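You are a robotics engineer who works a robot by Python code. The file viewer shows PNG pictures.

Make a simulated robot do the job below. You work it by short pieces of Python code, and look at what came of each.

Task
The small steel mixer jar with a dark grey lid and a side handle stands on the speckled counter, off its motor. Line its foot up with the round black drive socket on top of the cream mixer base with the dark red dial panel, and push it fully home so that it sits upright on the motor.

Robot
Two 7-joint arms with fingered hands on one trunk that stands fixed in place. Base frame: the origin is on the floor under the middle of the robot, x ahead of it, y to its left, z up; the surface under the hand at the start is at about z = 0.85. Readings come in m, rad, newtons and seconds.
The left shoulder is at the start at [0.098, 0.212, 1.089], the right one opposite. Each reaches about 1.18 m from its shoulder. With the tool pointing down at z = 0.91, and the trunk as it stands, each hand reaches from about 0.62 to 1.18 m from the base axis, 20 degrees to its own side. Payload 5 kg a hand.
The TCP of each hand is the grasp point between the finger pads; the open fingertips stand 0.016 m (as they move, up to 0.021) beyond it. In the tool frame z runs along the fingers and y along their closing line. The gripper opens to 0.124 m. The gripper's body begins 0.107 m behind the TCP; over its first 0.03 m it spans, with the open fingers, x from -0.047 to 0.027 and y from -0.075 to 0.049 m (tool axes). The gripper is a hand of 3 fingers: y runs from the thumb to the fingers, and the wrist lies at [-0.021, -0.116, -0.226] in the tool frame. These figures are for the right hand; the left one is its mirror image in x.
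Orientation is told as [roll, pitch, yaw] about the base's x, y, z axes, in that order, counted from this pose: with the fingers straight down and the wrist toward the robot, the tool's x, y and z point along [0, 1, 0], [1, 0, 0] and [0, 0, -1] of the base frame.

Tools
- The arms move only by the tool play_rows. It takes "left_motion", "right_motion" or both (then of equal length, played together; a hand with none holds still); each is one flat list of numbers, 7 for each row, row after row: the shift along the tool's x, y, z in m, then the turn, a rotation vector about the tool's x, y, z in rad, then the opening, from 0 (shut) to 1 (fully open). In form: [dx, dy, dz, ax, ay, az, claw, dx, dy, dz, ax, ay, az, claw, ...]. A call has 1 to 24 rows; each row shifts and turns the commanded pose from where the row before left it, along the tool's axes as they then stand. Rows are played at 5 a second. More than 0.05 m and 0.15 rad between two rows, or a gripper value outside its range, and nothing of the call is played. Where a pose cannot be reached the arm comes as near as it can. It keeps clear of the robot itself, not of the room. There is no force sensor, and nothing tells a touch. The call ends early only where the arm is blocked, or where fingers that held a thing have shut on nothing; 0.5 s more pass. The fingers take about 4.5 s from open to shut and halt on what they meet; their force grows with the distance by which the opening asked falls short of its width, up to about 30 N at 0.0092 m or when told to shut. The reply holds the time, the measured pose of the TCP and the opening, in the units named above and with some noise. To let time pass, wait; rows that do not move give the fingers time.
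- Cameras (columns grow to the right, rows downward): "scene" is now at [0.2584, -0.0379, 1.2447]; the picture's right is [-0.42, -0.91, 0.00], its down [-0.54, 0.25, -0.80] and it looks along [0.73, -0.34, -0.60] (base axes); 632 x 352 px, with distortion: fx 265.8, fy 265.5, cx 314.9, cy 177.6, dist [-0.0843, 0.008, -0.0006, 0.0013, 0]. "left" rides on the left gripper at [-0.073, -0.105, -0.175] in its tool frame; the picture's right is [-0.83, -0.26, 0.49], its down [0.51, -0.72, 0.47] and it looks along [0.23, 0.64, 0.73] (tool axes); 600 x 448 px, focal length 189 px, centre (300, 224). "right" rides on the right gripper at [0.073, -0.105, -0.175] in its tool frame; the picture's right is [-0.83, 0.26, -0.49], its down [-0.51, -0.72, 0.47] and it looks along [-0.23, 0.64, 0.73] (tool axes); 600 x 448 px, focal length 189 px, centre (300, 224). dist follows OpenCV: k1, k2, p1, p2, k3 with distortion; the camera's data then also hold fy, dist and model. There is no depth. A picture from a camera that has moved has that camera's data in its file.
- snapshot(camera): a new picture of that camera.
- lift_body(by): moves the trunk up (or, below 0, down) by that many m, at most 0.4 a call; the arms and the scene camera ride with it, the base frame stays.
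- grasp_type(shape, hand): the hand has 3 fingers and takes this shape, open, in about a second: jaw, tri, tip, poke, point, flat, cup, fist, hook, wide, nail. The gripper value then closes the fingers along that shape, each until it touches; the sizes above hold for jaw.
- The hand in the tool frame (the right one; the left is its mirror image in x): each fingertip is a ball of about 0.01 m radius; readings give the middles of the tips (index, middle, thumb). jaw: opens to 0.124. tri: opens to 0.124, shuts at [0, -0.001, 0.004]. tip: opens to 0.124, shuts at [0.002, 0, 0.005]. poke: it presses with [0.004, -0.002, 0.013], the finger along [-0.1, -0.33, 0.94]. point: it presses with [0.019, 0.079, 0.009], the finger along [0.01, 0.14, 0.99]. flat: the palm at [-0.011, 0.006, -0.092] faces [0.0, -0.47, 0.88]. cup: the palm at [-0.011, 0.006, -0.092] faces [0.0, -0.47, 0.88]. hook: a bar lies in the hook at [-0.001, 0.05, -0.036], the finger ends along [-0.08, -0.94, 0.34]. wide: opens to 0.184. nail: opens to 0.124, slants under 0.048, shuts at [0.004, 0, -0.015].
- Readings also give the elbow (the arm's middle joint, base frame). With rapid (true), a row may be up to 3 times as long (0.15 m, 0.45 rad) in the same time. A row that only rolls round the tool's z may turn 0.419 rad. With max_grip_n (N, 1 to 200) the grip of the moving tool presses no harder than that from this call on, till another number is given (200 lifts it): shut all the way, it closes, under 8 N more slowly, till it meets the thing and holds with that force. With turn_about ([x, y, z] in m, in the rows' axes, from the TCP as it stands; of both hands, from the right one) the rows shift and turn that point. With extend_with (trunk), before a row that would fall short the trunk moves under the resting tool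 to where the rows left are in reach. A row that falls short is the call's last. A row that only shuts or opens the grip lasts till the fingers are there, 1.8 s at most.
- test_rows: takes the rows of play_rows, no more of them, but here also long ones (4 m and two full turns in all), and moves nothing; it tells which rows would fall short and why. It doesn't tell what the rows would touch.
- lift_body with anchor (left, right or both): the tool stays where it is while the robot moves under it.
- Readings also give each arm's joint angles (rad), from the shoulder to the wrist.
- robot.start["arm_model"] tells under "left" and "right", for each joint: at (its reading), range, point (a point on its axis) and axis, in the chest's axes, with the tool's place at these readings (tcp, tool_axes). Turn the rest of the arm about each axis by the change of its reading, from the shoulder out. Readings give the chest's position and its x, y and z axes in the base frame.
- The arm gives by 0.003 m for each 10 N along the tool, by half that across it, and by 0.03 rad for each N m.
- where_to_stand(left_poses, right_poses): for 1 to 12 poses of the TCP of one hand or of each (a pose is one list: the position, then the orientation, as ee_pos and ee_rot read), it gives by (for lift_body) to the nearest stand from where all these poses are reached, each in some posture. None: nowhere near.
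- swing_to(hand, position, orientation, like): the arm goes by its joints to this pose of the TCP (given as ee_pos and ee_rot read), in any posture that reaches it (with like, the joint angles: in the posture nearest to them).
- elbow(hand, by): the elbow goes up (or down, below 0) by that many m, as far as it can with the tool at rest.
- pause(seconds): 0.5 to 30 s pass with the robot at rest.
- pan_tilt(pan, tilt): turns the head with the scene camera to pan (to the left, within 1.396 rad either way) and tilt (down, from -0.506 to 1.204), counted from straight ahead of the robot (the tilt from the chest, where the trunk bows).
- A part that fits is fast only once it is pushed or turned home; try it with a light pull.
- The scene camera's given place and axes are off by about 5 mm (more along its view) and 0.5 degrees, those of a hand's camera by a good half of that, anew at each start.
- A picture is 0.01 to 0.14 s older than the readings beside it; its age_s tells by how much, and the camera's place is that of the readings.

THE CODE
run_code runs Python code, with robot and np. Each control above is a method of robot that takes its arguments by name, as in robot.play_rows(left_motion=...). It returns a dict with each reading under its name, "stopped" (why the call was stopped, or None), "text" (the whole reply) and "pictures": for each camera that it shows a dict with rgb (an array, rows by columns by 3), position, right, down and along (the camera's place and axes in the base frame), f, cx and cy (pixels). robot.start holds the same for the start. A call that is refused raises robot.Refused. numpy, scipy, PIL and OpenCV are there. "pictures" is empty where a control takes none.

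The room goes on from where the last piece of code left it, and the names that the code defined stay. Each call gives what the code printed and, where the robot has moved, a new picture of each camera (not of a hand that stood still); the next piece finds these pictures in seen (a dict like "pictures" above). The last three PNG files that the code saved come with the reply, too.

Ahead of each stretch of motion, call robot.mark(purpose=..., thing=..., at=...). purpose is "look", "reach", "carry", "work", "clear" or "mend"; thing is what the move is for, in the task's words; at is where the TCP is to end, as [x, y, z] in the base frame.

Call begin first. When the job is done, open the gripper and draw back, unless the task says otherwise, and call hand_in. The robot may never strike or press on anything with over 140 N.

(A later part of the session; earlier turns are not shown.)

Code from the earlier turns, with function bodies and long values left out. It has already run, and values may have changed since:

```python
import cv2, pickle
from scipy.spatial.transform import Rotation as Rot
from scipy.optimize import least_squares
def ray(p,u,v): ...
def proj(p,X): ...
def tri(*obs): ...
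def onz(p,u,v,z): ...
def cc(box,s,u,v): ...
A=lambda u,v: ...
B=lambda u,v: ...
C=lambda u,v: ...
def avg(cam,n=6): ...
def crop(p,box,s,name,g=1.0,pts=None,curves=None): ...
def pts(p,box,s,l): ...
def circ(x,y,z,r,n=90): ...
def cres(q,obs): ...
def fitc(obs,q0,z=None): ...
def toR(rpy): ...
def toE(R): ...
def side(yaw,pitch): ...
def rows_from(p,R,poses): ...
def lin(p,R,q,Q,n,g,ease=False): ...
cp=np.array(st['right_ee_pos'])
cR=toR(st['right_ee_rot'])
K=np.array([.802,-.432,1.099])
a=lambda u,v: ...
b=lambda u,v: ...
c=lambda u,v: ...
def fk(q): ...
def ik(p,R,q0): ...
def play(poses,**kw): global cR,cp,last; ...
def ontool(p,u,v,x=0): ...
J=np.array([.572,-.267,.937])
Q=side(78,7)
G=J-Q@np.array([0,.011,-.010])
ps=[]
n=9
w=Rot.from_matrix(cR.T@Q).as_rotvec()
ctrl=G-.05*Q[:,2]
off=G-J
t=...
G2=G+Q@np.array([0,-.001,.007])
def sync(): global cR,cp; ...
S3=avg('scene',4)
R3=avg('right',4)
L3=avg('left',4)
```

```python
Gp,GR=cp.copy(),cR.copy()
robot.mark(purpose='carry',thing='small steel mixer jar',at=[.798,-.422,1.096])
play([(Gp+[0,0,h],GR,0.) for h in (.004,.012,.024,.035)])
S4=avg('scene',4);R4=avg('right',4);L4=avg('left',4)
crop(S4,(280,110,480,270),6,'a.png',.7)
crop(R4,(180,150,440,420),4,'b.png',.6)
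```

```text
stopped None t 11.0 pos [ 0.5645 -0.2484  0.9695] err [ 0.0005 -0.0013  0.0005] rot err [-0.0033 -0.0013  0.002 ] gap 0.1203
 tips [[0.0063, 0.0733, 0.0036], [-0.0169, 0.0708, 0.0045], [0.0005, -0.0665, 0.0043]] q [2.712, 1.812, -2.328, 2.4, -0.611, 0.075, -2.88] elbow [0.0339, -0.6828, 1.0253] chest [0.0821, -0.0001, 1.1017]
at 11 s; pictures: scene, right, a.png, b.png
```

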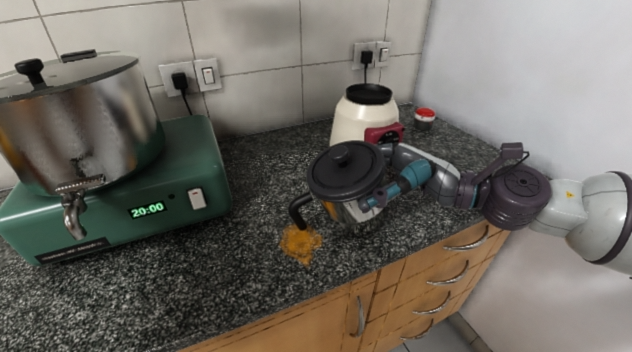

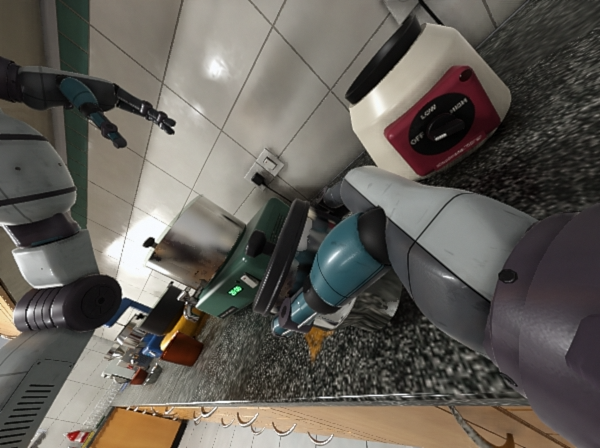

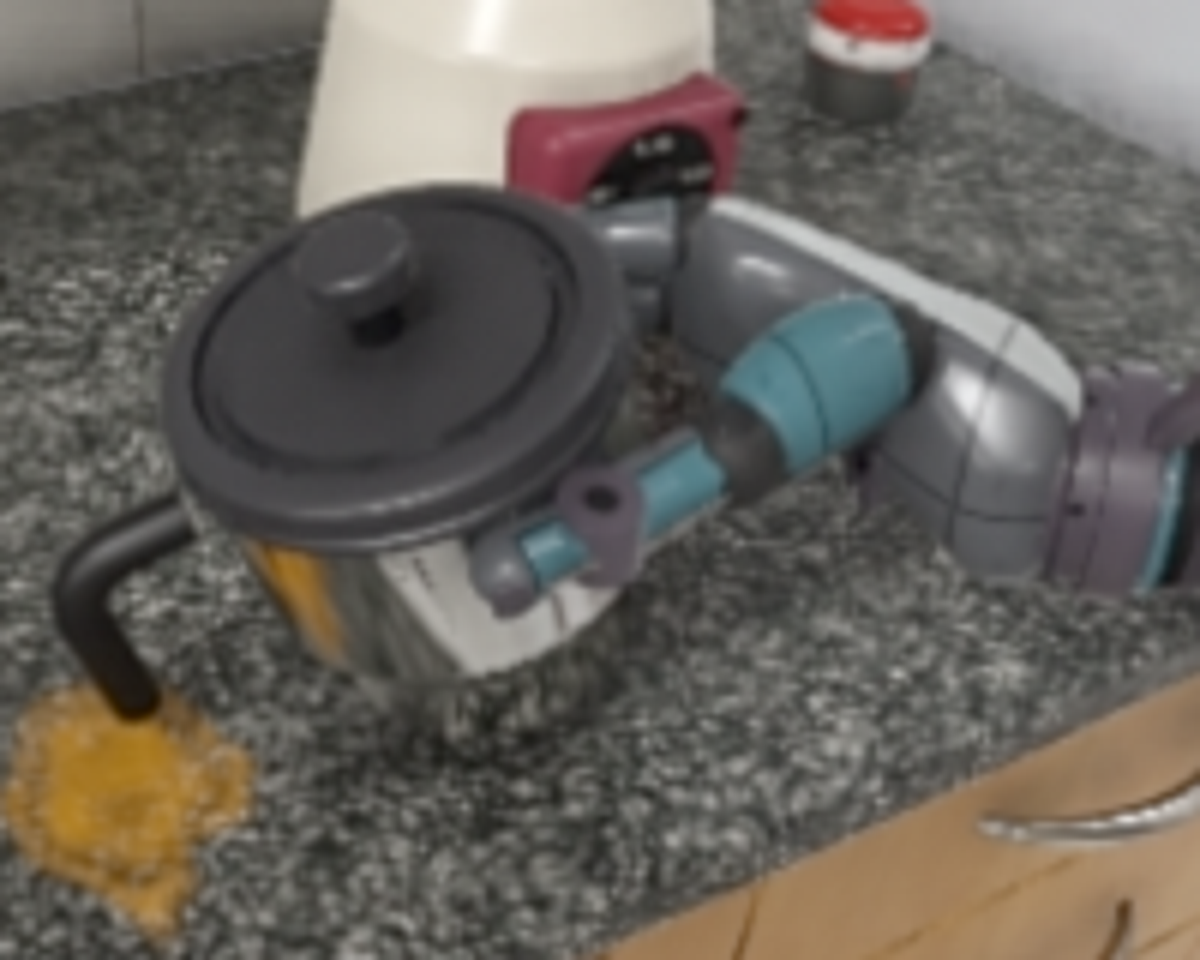

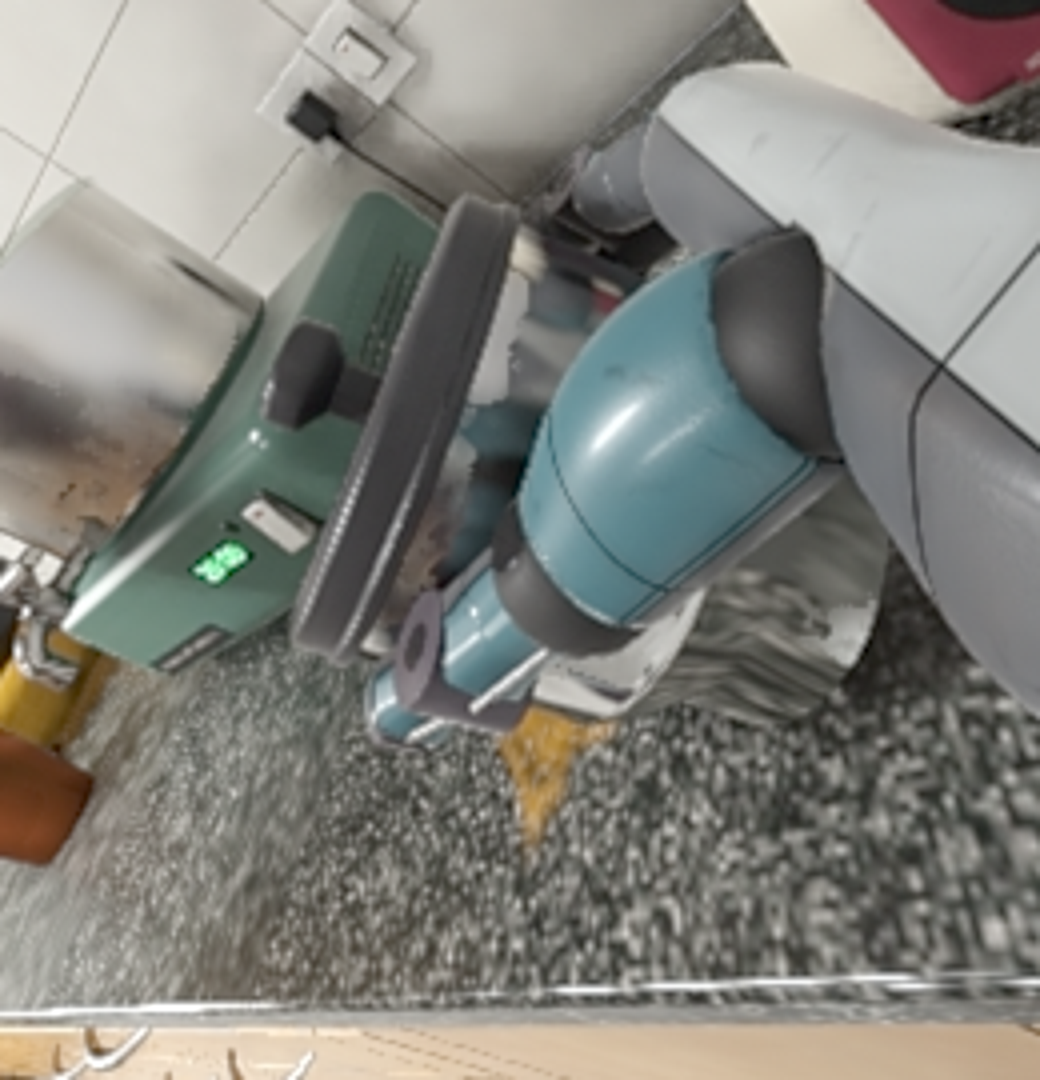

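```python
def axisR(a,b): return Rot.from_rotvec([a,b,0]).as_matrix()
def ring(q,h,r,n=120): return circ(0,0,h,r,n)@axisR(q[3],q[4]).T+q[:3]
def shift(p,d):
    p=dict(p);p['position']=np.array(p['position'])+d;return p
S4c=shift(S4,[.007,.003,0])
def hullres(p,rings,uv):
    h=cv2.convexHull(proj(p,np.vstack(rings)).astype(np.float32))
    return [cv2.pointPolygonTest(h,(float(u),float(v)),True) for u,v in uv]
def uvs(box,s,l): return [cc(box,s,u,v) for u,v in l]
g4=uvs((280,110),6,[(193,375),(225,305),(290,245),(420,200),(490,203),(555,240),(580,295),(545,375),(450,445),(340,475),(250,462),(205,425)])
l4=uvs((180,150),4,[(468,193),(515,208),(440,230),(385,370),(335,500),(292,630),(345,665),(385,600),(450,460),(500,310)])
f4=uvs((180,150),4,[(770,724),(820,700),(862,655),(885,580)])
def res(q):
    return np.r_[hullres(S4c,[ring(q,.13,.0543)],g4),hullres(R4,[ring(q,.129,.066),ring(q,.115,.067)],l4),
      proj(S4c,ring(q,.156,0,1))[0]-cc((280,110),6,352,252),proj(R4,ring(q,.151,0,1))[0]-cc((180,150),4,300,375)]
def lsq(f,q0,eps):
    q0=np.array(q0,float);eps=np.array(eps)*np.ones(len(q0))
    jac=lambda q:np.stack([(f(q+np.eye(len(q))[i]*eps[i])-f(q-np.eye(len(q))[i]*eps[i]))/(2*eps[i]) for i in range(len(q))],1)
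    return least_squares(f,q0,jac=jac,x_scale=eps)
r=lsq(res,[.56,-.28,.87,-.4,0],[3e-4]*3+[3e-3]*2);q4=r.x;print(q4,np.std(r.fun),'tilt',np.degrees(np.hypot(*q4[3:])))
ft=ring(q4,0,.05);print('lowest',ft[ft[:,2].argmin()],'foot res',hullres(R4,[ft],f4))
m=np.array(last['right_ee_pos']);M=toR(last['right_ee_rot'])
print('tips in jar',(np.array(last['right_fingertips'])@M.T+m-q4[:3])@axisR(*q4[3:]))
print('axis in tool',M.T@axisR(*q4[3:])[:,2])
def jarc(q): return [ring(q,.13,.054),ring(q,.115,.067),ring(q,.156,.016),ring(q,0,.05),ring(q,.047,.058)]
crop(S4c,(280,110,480,270),6,'a.png',.7,curves=jarc(q4))
crop(R4,(220,180,420,360),6,'b.png',.6,curves=jarc(q4))
crop(L4,(460,330,600,448),6,'c.png',.6,curves=jarc(q4))
```

```text
[ 0.5734 -0.2709  0.8757 -0.3226  0.0142] 1.1691013402541617 tilt 18.4998122853864
lowest [ 0.5759 -0.2236  0.8598] foot res [-2.271781549491282, -3.0951628962808106, -4.50332226831713, -3.0333578344677203]
tips in jar [[ 0.0624 -0.0202  0.0987]
 [ 0.0597 -0.0143  0.0763]
 [-0.0746  0.0085  0.101 ]]
axis in tool [ 0.9806 -0.0562  0.1879]
at 11 s; pictures: a.png, b.png, c.png
```

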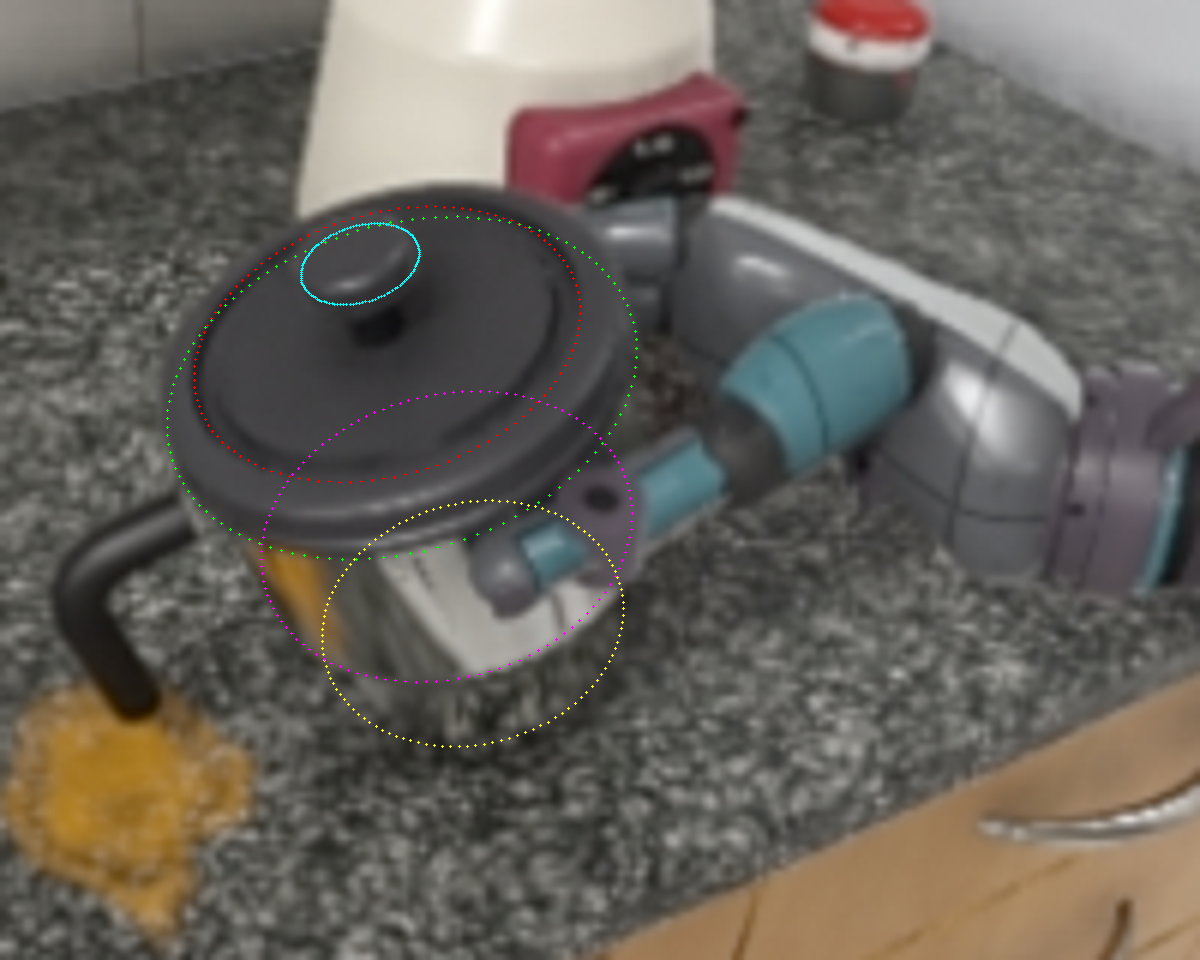

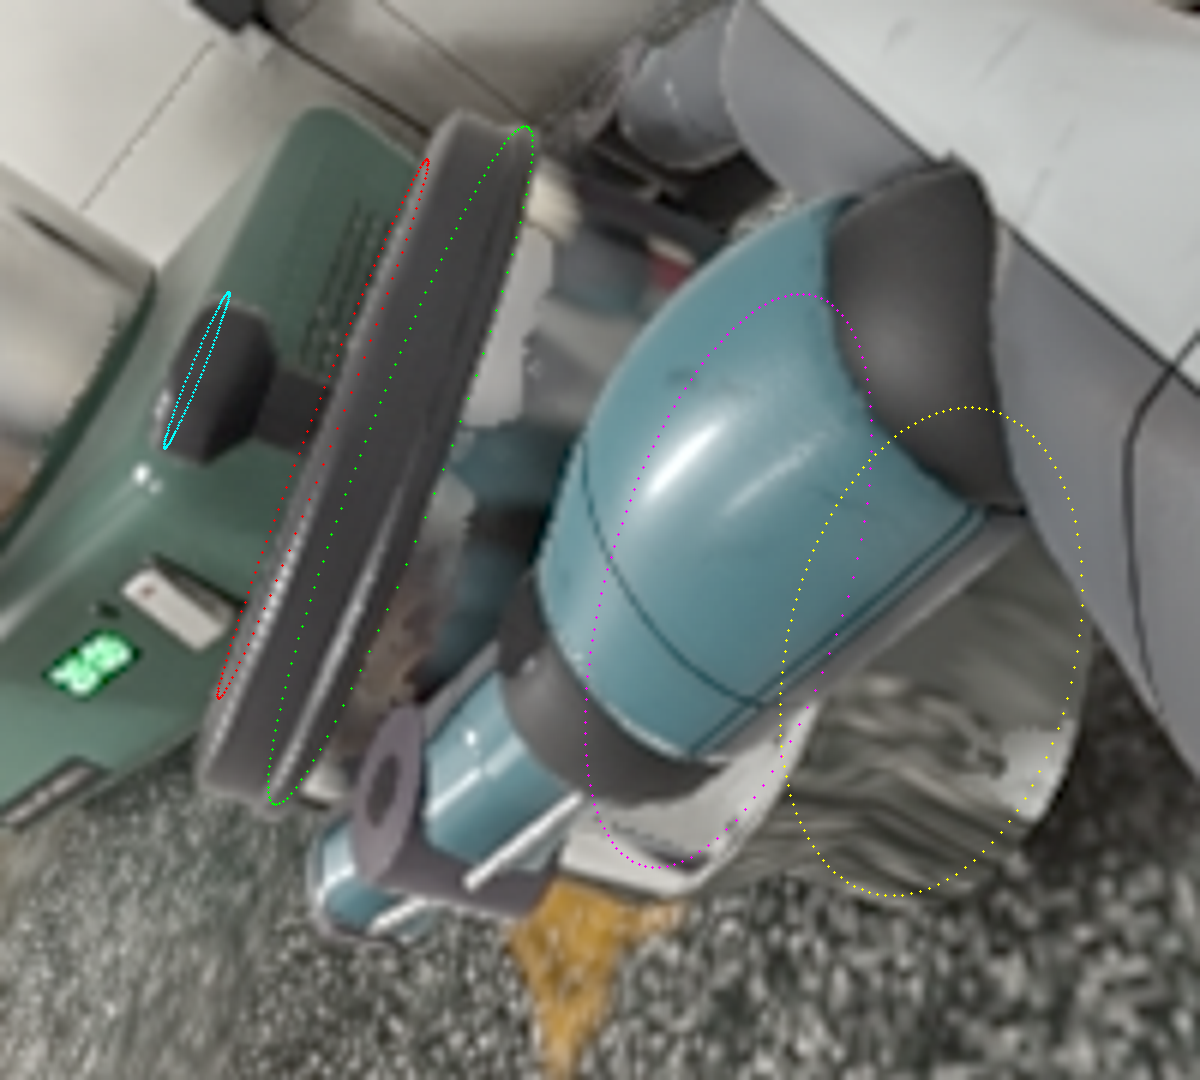

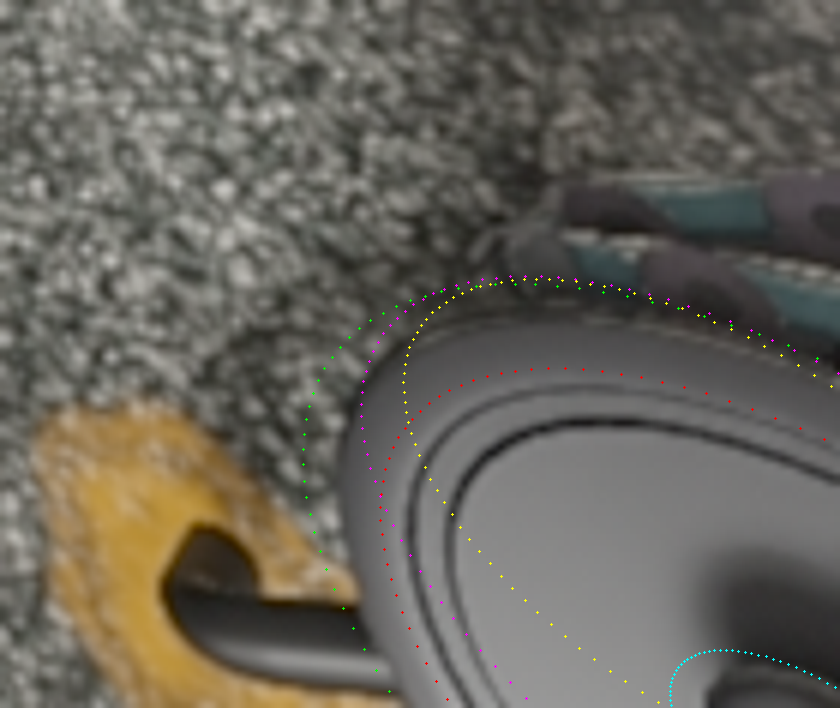

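```python
Qn=axisR(*q4[3:]).T@cR
p1=cp+[0.003,-.003,.014]
ps=lin(cp,cR,p1,Qn,7,0.,ease=True)
print('wrist',p1+Qn@[-.021,-.116,-.226])
t=robot.test_rows(right_motion=rows_from(cp,cR,ps+[(p1+[.03,-.03,.19],Qn,0),(np.array([.80,-.435,1.16]),Qn,0),(np.array([.80,-.435,1.09]),Qn,0)]));print(t['text'])
if 'every row' in t['text']:
    robot.mark(purpose='mend',thing='small steel mixer jar',at=[float(v) for v in p1])
    play(ps)
    S5=avg('scene',4);R5=avg('right',4);L5=avg('left',4)
    crop(S5,(280,110,480,270),6,'a.png',.7)
    crop(R5,(220,180,420,360),6,'b.png',.6)
```

```text
wrist [ 0.4075 -0.4406  0.9261]
right hand would fall short: row 4, 5, 6, 7, 8, 9, 10 (row 4: joint 1, 3, 7 at its end (1 is at the shoulder); short by 0.002 m and 0.07 rad; another posture of the arm reaches the last pose; with extend_with the robot looks for a place from which the rows are in reach)
right fingertips at the last pose, as now bent (base frame): [[0.873, -0.449, 1.094], [0.87, -0.443, 1.072], [0.737, -0.419, 1.097]]
at 11 s; pictures: scene
```

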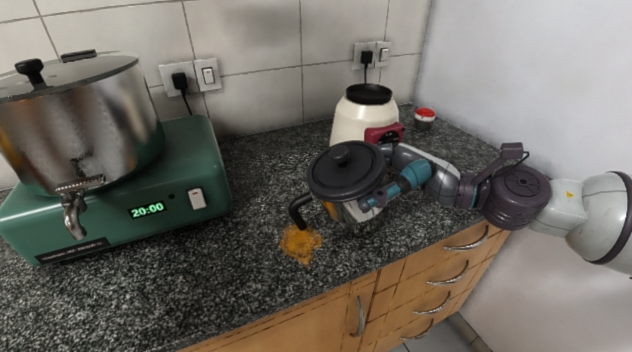

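```python
edge=np.array([.576,-.2236,.857]);pin=cp.copy()
rv=np.array([*q4[3:],0]);ps=[(pin-[0,0,.004],cR,0.),(pin-[0,0,.009],cR,0.)]
for t in np.linspace(0,1,7)[1:]:
    ps.append((edge-[0,0,.009]+Rot.from_rotvec(-rv*t).apply(pin-edge),cR,0.))
print([p[0] for p in ps])
t=robot.test_rows(right_motion=rows_from(cp,cR,ps));print(t['text'])
if 'every row' in t['text']:
    robot.mark(purpose='mend',thing='small steel mixer jar',at=[float(v) for v in ps[-1][0]])
    play(ps)
    S5=avg('scene',4);R5=avg('right',4);L5=avg('left',4)
    crop(S5,(280,110,480,270),6,'a.png',.7)
    crop(R5,(220,180,420,360),6,'b.png',.6)
    crop(L5,(460,330,600,448),6,'c.png',.6)
```

```text
[array([ 0.564 , -0.2471,  0.965 ]), array([ 0.564 , -0.2471,  0.96  ]), array([ 0.5637, -0.2531,  0.9585]), array([ 0.5635, -0.259 ,  0.9568]), array([ 0.5632, -0.2648,  0.9547]), array([ 0.563 , -0.2704,  0.9523]), array([ 0.5627, -0.276 ,  0.9496]), array([ 0.5625, -0.2814,  0.9466])]
every row is in reach
right fingertips at the last pose, as now bent (base frame): [[0.635, -0.294, 0.953], [0.633, -0.295, 0.93], [0.499, -0.265, 0.948]]
stopped None t 13.0 pos [ 0.5624 -0.2847  0.9485] err [-0.0001 -0.0033  0.0019] rot err [ 0.0041 -0.0049 -0.001 ] gap 0.1199
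 tips [[0.0076, 0.076, 0.0017], [-0.0147, 0.0715, 0.0043], [0.0015, -0.0661, 0.0041]] q [2.854, 1.922, -2.449, 2.335, -0.661, 0.211, -2.89] elbow [0.0032, -0.6697, 0.9823] chest [0.0818, -0.0001, 1.1014]
at 13 s; pictures: scene, right, a.png, b.png, c.png
```

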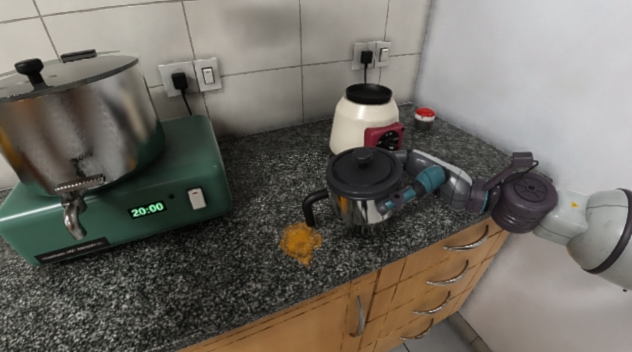

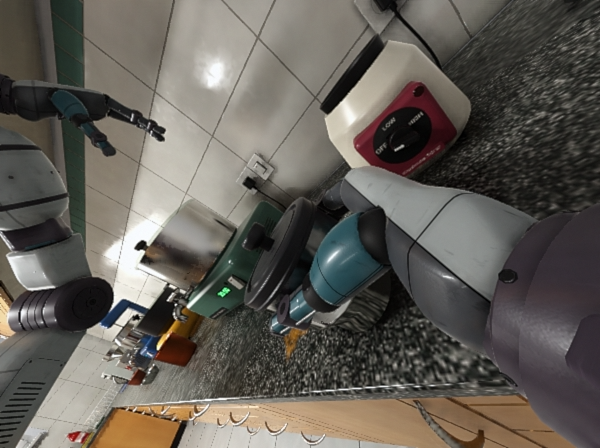

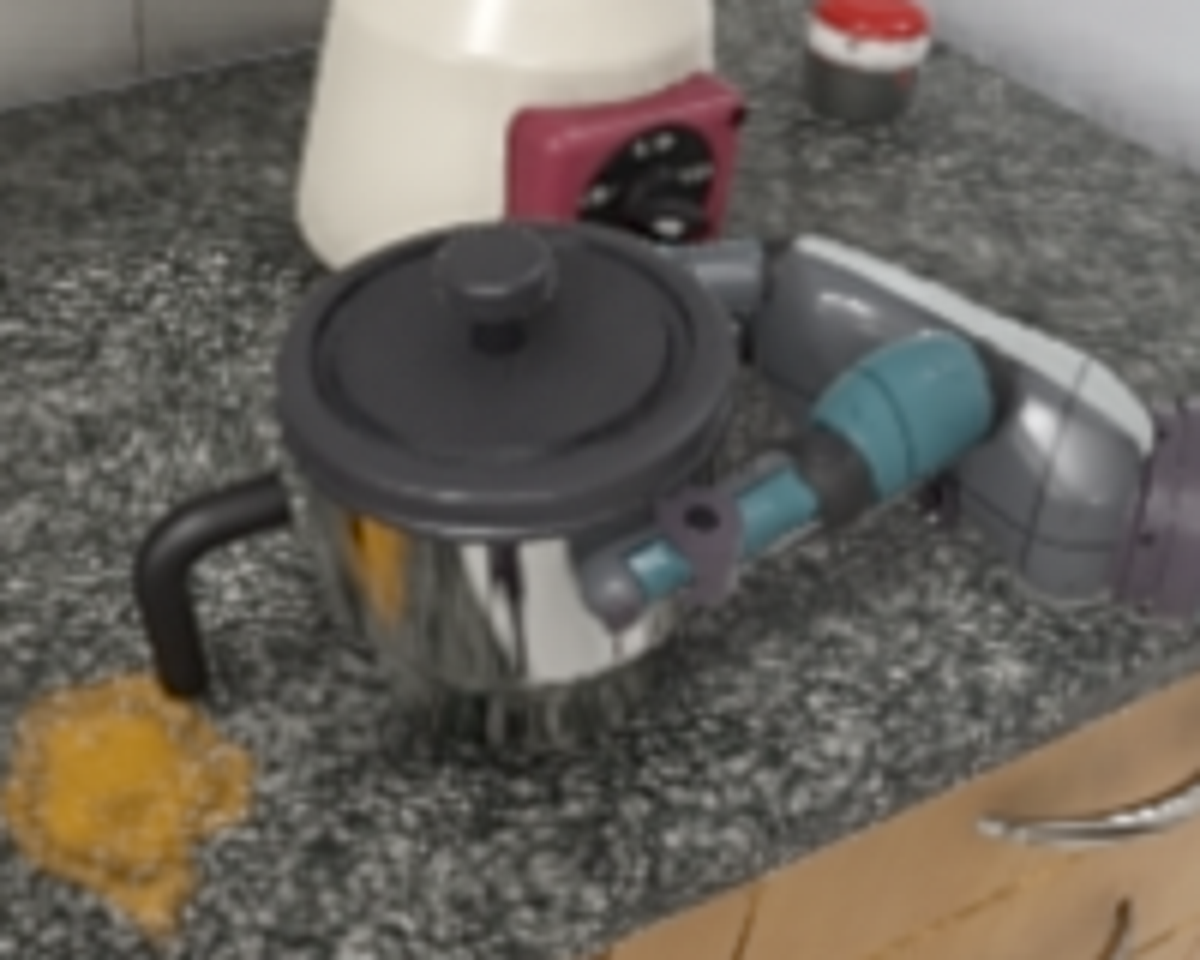

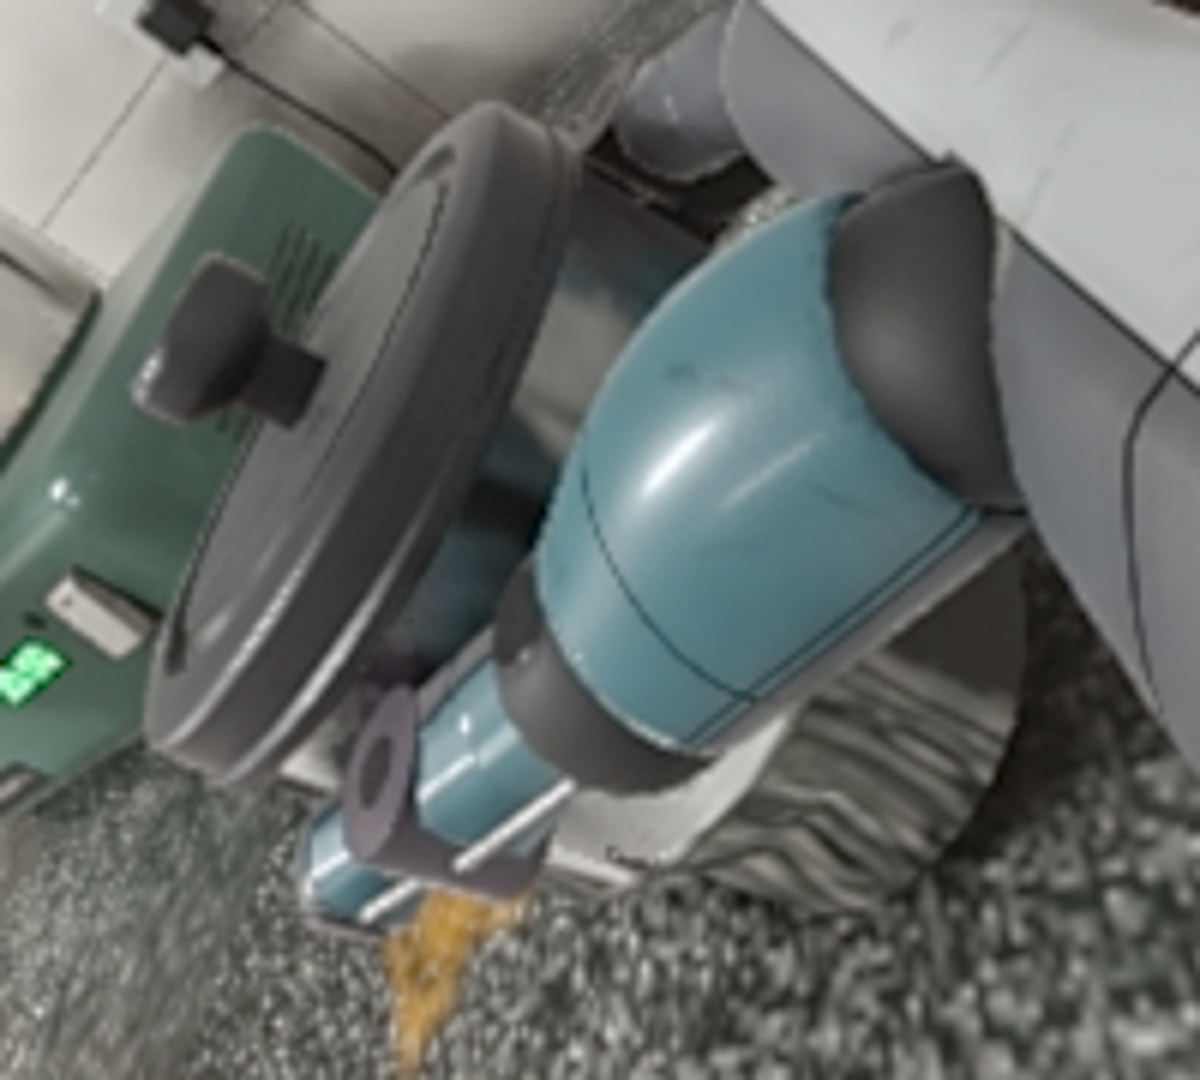

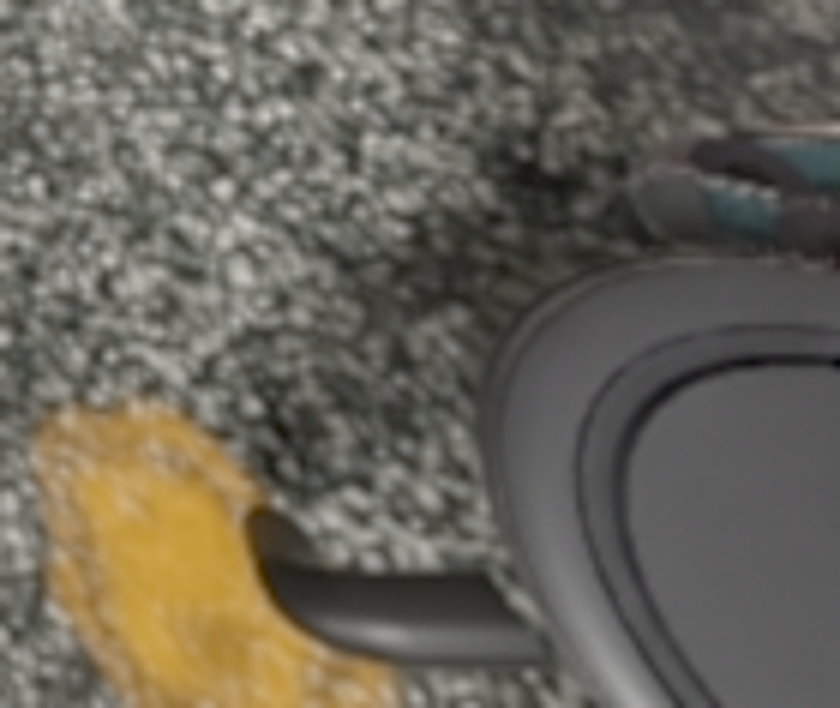

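```python
S5c=shift(S5,[.006,.002,0])
g5=uvs((280,110),6,[(313,360),(345,298),(410,252),(560,232),(630,255),(680,300),(692,355),(660,415),(590,458),(490,473),(400,455),(335,412)])
l5=uvs((220,180),6,[(490,100),(440,118),(380,190),(310,320),(235,450),(175,590),(145,720),(160,755),(230,783),(290,745),(380,640),(460,500),(540,310),(575,170),(550,128)])
gL5=uvs((460,330),6,[(578,480),(598,405),(660,350),(750,325),(830,327),(590,570),(625,655)])
def res(q):
    return np.r_[hullres(S5c,[ring(q,.13,.0543)],g5),hullres(R5,[ring(q,.129,.066),ring(q,.115,.067)],l5),
      proj(S5c,ring(q,.156,0,1))[0]-cc((280,110),6,495,260),proj(R5,ring(q,.151,0,1))[0]-cc((220,180),6,200,338)]
r=lsq(res,q4,[3e-4]*3+[3e-3]*2);q5=r.x;print(q5,np.std(r.fun),'tilt',np.degrees(np.hypot(*q5[3:])))
ft=ring(q5,0,.05);print('lowest',ft[ft[:,2].argmin()])
m=np.array(last['right_ee_pos']);M=toR(last['right_ee_rot'])
print('tips in jar',(np.array(last['right_fingertips'])@M.T+m-q5[:3])@axisR(*q5[3:]))
print('centre in tool',M.T@(ring(q5,.09,0,1)[0]-m))
r=robot.snapshot(camera='right');print(r['text'])
```

```text
[ 0.573  -0.2904  0.8569 -0.1521  0.0024] 0.6260264735636243 tilt 8.716841100756417
lowest [ 0.573  -0.241   0.8494]
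tips in jar [[ 0.0641 -0.0222  0.0965]
 [ 0.0597 -0.018   0.0744]
 [-0.0746  0.0091  0.0951]]
centre in tool [-0.0013  0.0089  0.0102]
taken
at 13 s; pictures: none, as the robot has not moved
```

```python
edge=np.array([.573,-.241,.85]);pin=cp.copy();rv=np.array([*q5[3:],0])
ps=[(edge+Rot.from_rotvec(-rv*t).apply(pin-edge)+[0,0,.0005*t],cR,0.) for t in (.33,.67,1)]
ps+=[(ps[-1][0],cR,1.)]
t=robot.test_rows(right_motion=rows_from(cp,cR,ps));print(t['text'])
if 'every row' in t['text']:
    robot.mark(purpose='mend',thing='small steel mixer jar',at=[float(v) for v in ps[-1][0]])
    play(ps)
    S6=avg('scene',4);R6=avg('right',4);L6=avg('left',4)
    q6=np.array([.573,-.291,.85,0,0])
    crop(shift(S6,[.006,.002,0]),(280,110,480,270),6,'a.png',.7,curves=jarc(q6))
    crop(R6,(220,180,420,360),6,'b.png',.6,curves=jarc(q6))
```

```text
every row is in reach
right fingertips at the last pose, as now bent (base frame): [[0.638, -0.309, 0.948], [0.633, -0.309, 0.925], [0.499, -0.279, 0.942]]
stopped None t 15.4 pos [ 0.5622 -0.2965  0.9424] err [-0.0001 -0.001   0.0026] rot err [-0.0024 -0.0015  0.    ] gap 0.1832
 tips [[0.0089, 0.101, -0.0192], [-0.0162, 0.1022, -0.0183], [0.0, -0.1022, -0.0192]] q [2.864, 1.943, -2.45, 2.309, -0.658, 0.253, -2.906] elbow [-0.0057, -0.667, 0.9752] chest [0.082, -0.0, 1.1014]
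at 15 s; pictures: scene, right, a.png, b.png
```

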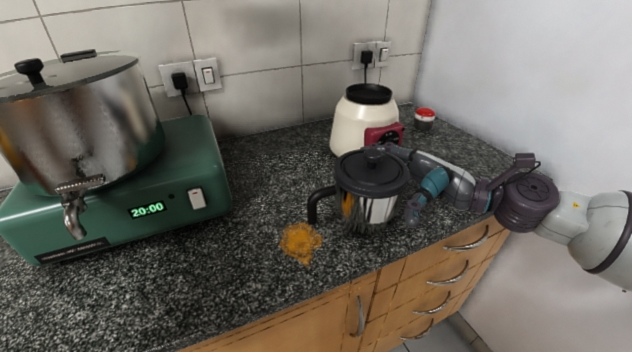

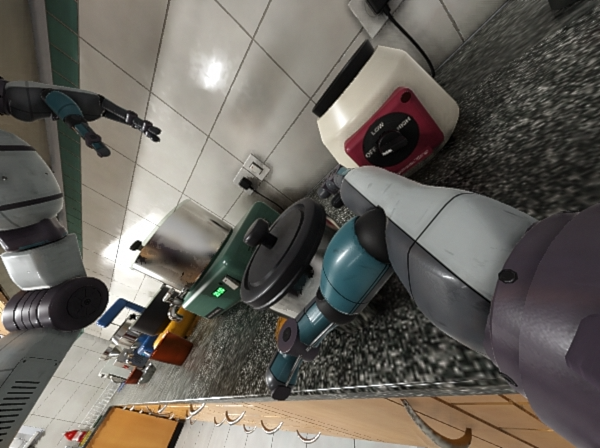

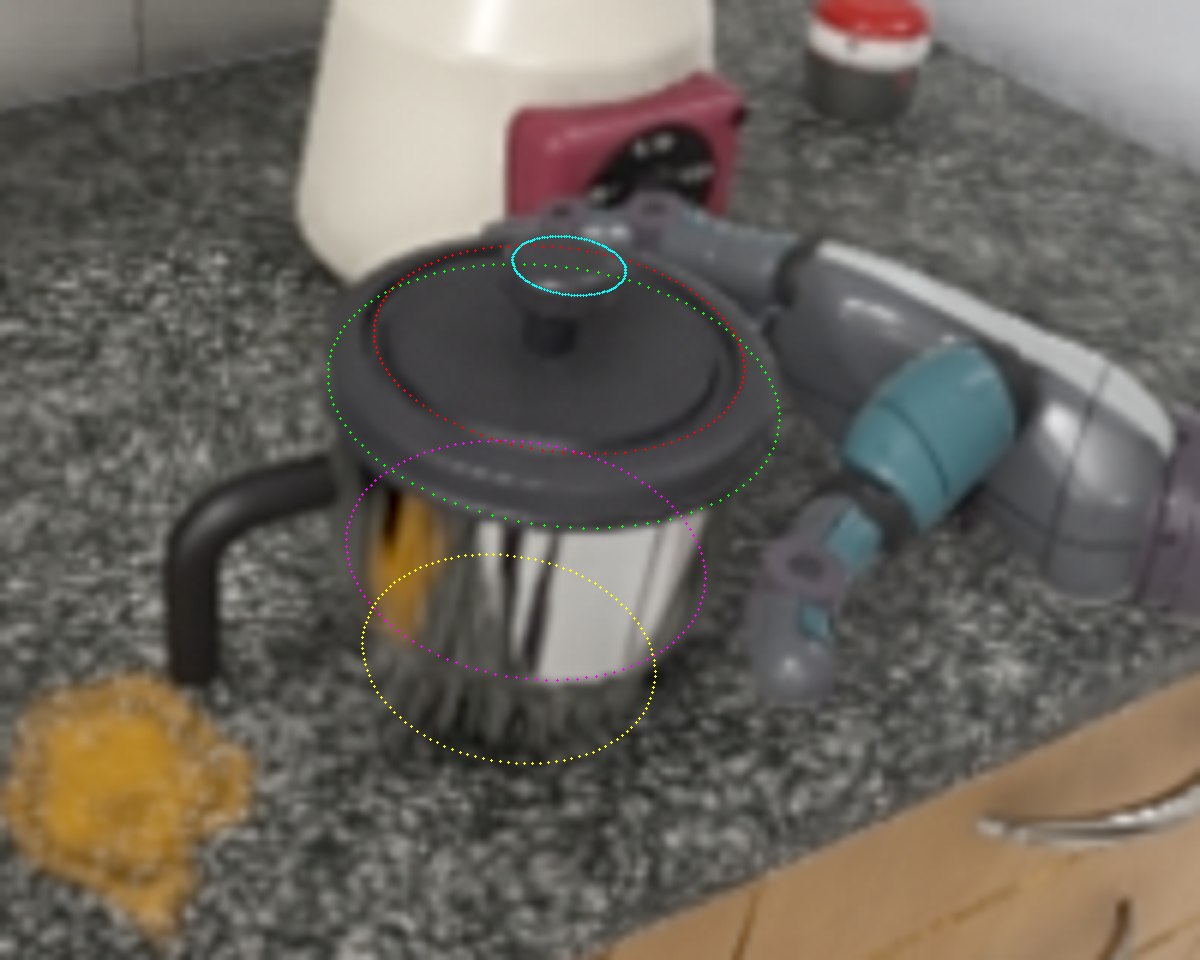

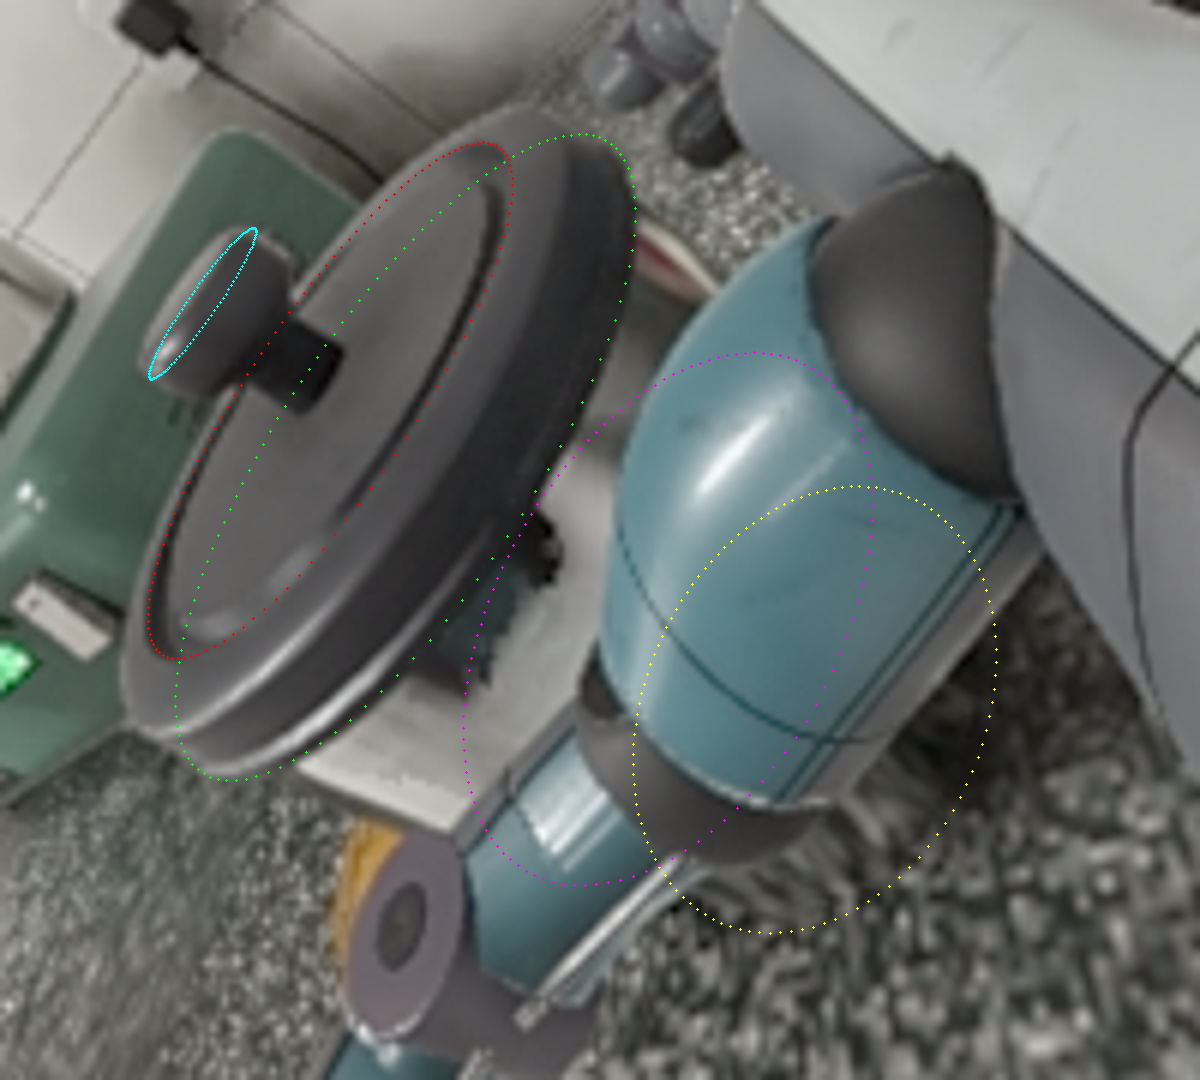

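```python
J=np.array([.573,-.291,.927])
G=J-cR@np.array([0,.008,-.019]);print(G)
ps=lin(cp,cR,G,cR,4,1.,ease=True)
t=robot.test_rows(right_motion=rows_from(cp,cR,ps));print(t['text'])
if 'every row' in t['text']:
    robot.mark(purpose='mend',thing='small steel mixer jar',at=[float(v) for v in G])
    r=play(ps+[(G,cR,0.)]*8)
    if r['stopped']: sync()
    S7=avg('scene',4);R7=avg('right',4);L7=avg('left',4)
    crop(shift(S7,[.006,.002,0]),(280,110,480,270),6,'a.png',.7,curves=jarc(q6))
    crop(R7,(220,170,420,350),6,'b.png',.6,curves=jarc(q6))
```

```text
[ 0.569  -0.2709  0.9247]
every row is in reach
right fingertips at the last pose, as now bent (base frame): [[0.665, -0.31, 0.936], [0.665, -0.312, 0.911], [0.465, -0.269, 0.929]]
stopped None t 20.7 pos [ 0.5684 -0.2737  0.9257] err [-0.0006 -0.0028  0.001 ] rot err [ 0.0033 -0.0038 -0.    ] gap 0.1138
 tips [[0.01, 0.0743, 0.0035], [-0.0148, 0.0659, 0.0051], [0.001, -0.0704, 0.0018]] q [2.916, 1.901, -2.566, 2.321, -0.559, 0.175, -3.032] elbow [0.015, -0.671, 0.9768] chest [0.0816, -0.0001, 1.1015]
at 21 s; pictures: scene, right, a.png, b.png
```

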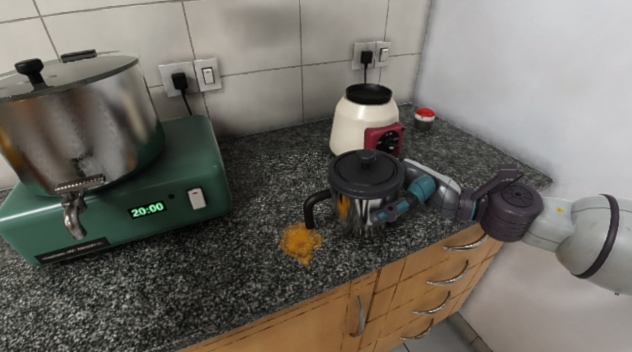

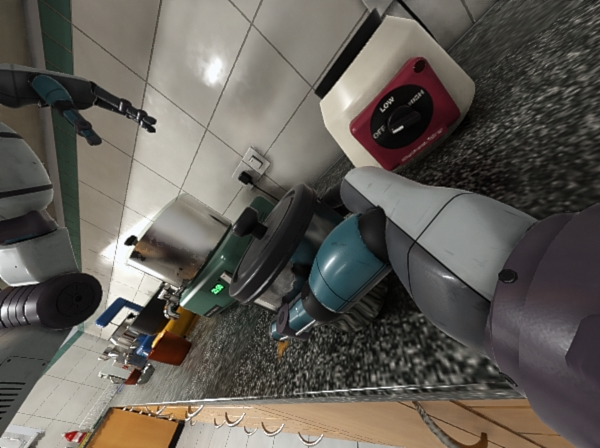

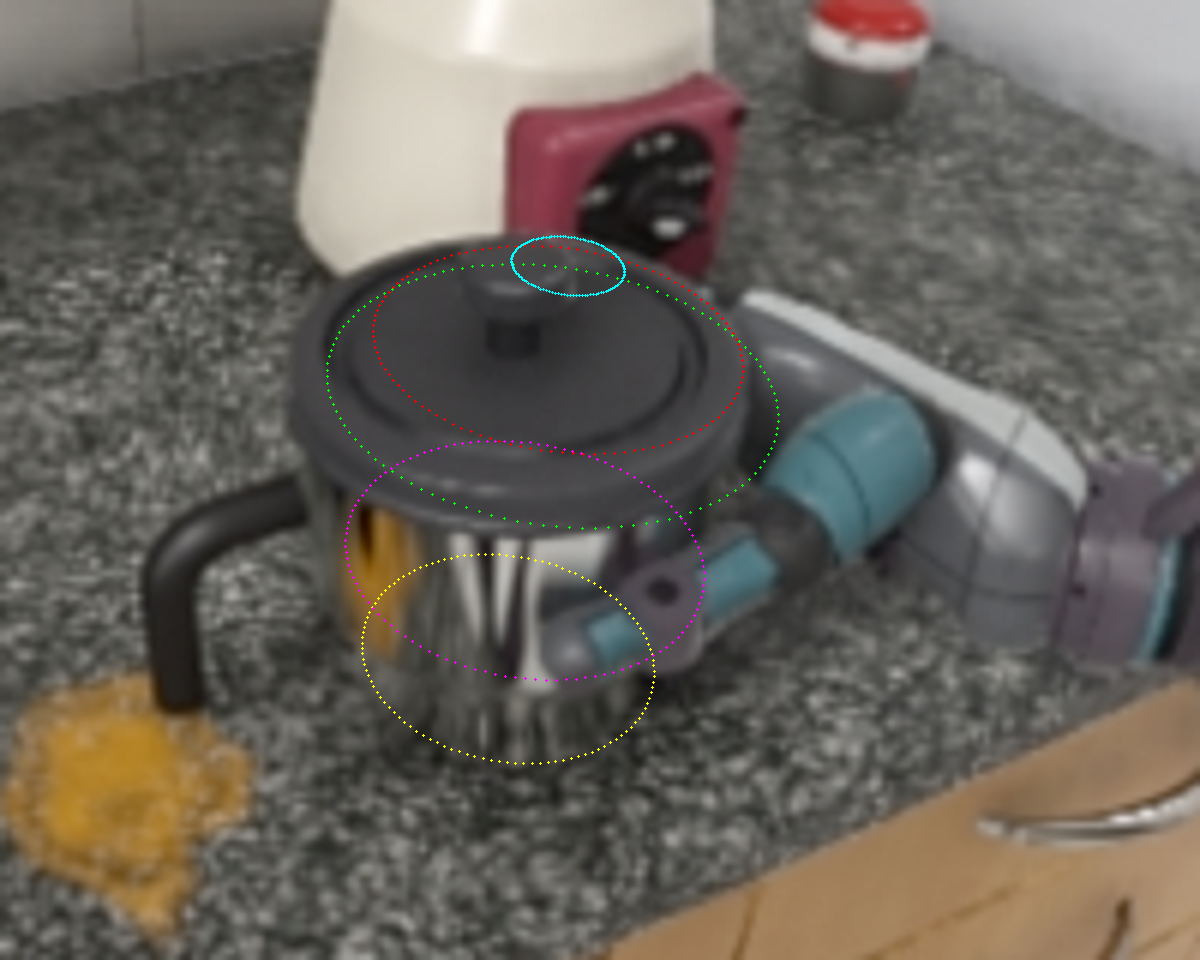

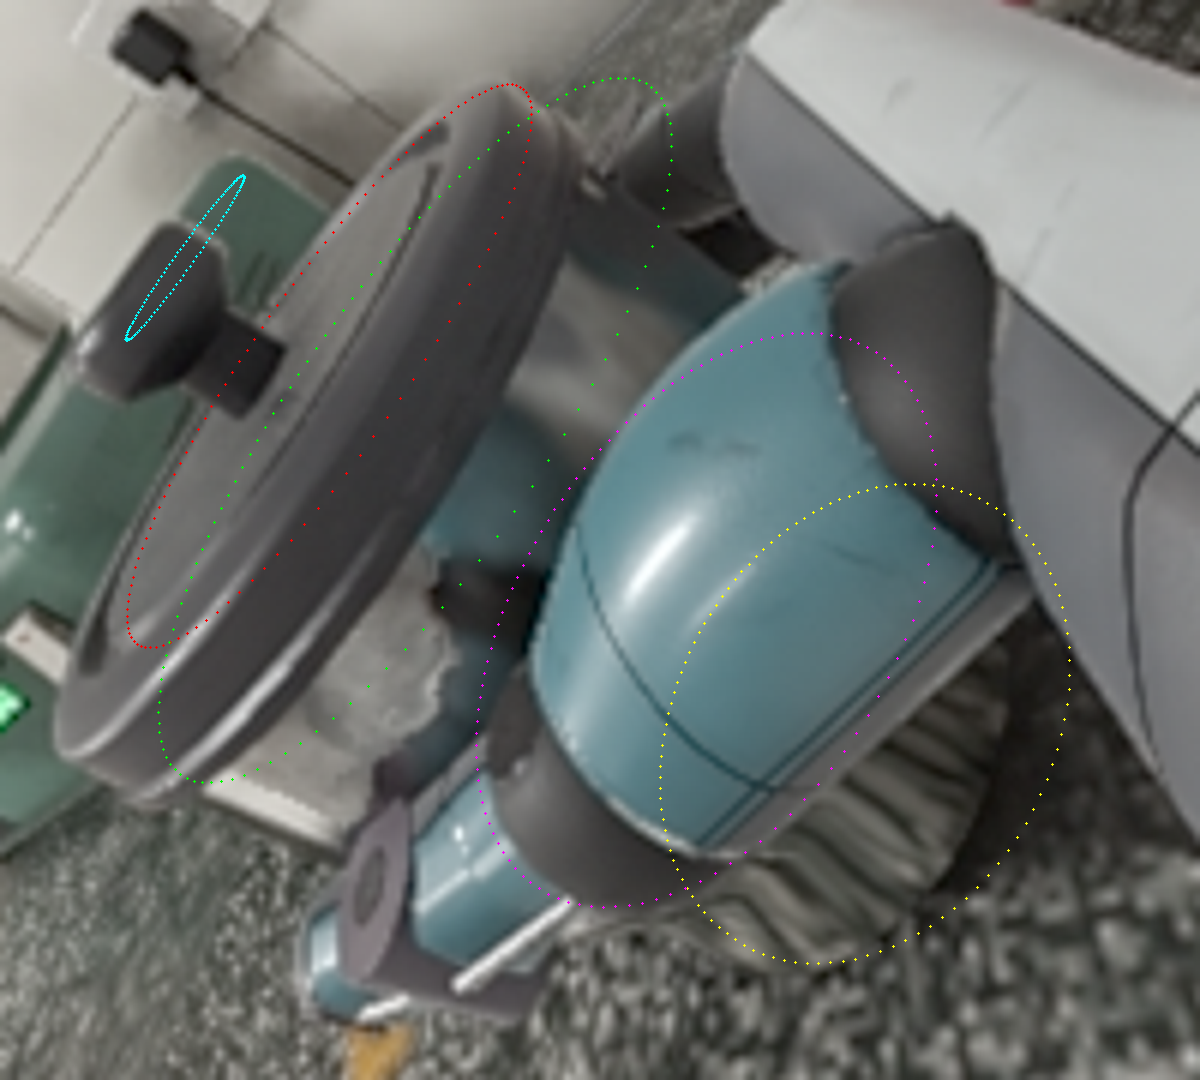

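```python
Gp,GR=cp.copy(),cR.copy()
robot.mark(purpose='carry',thing='small steel mixer jar',at=[.798,-.425,1.087])
r=play([(Gp+[0,0,h],GR,0.) for h in (.003,.009,.017,.025,.03)])
if r['stopped']: sync()
S8=avg('scene',4);R8=avg('right',4);L8=avg('left',4)
crop(S8,(280,110,480,270),6,'a.png',.7)
crop(R8,(220,170,420,350),6,'b.png',.6)
crop(L8,(460,330,600,448),6,'c.png',.6)
```

```text
stopped None t 22.2 pos [ 0.5706 -0.2716  0.9547] err [ 0.0016 -0.0007  0.    ] rot err [-0.0033 -0.0013  0.    ] gap 0.1159
 tips [[0.009, 0.0728, 0.0029], [-0.0159, 0.0648, 0.006], [-0.0025, -0.0721, 0.0022]] q [2.805, 1.859, -2.416, 2.346, -0.571, 0.154, -2.953] elbow [0.0202, -0.6769, 1.0029] chest [0.0823, -0.0001, 1.1014]
at 22 s; pictures: scene, right, a.png, b.png, c.png
```

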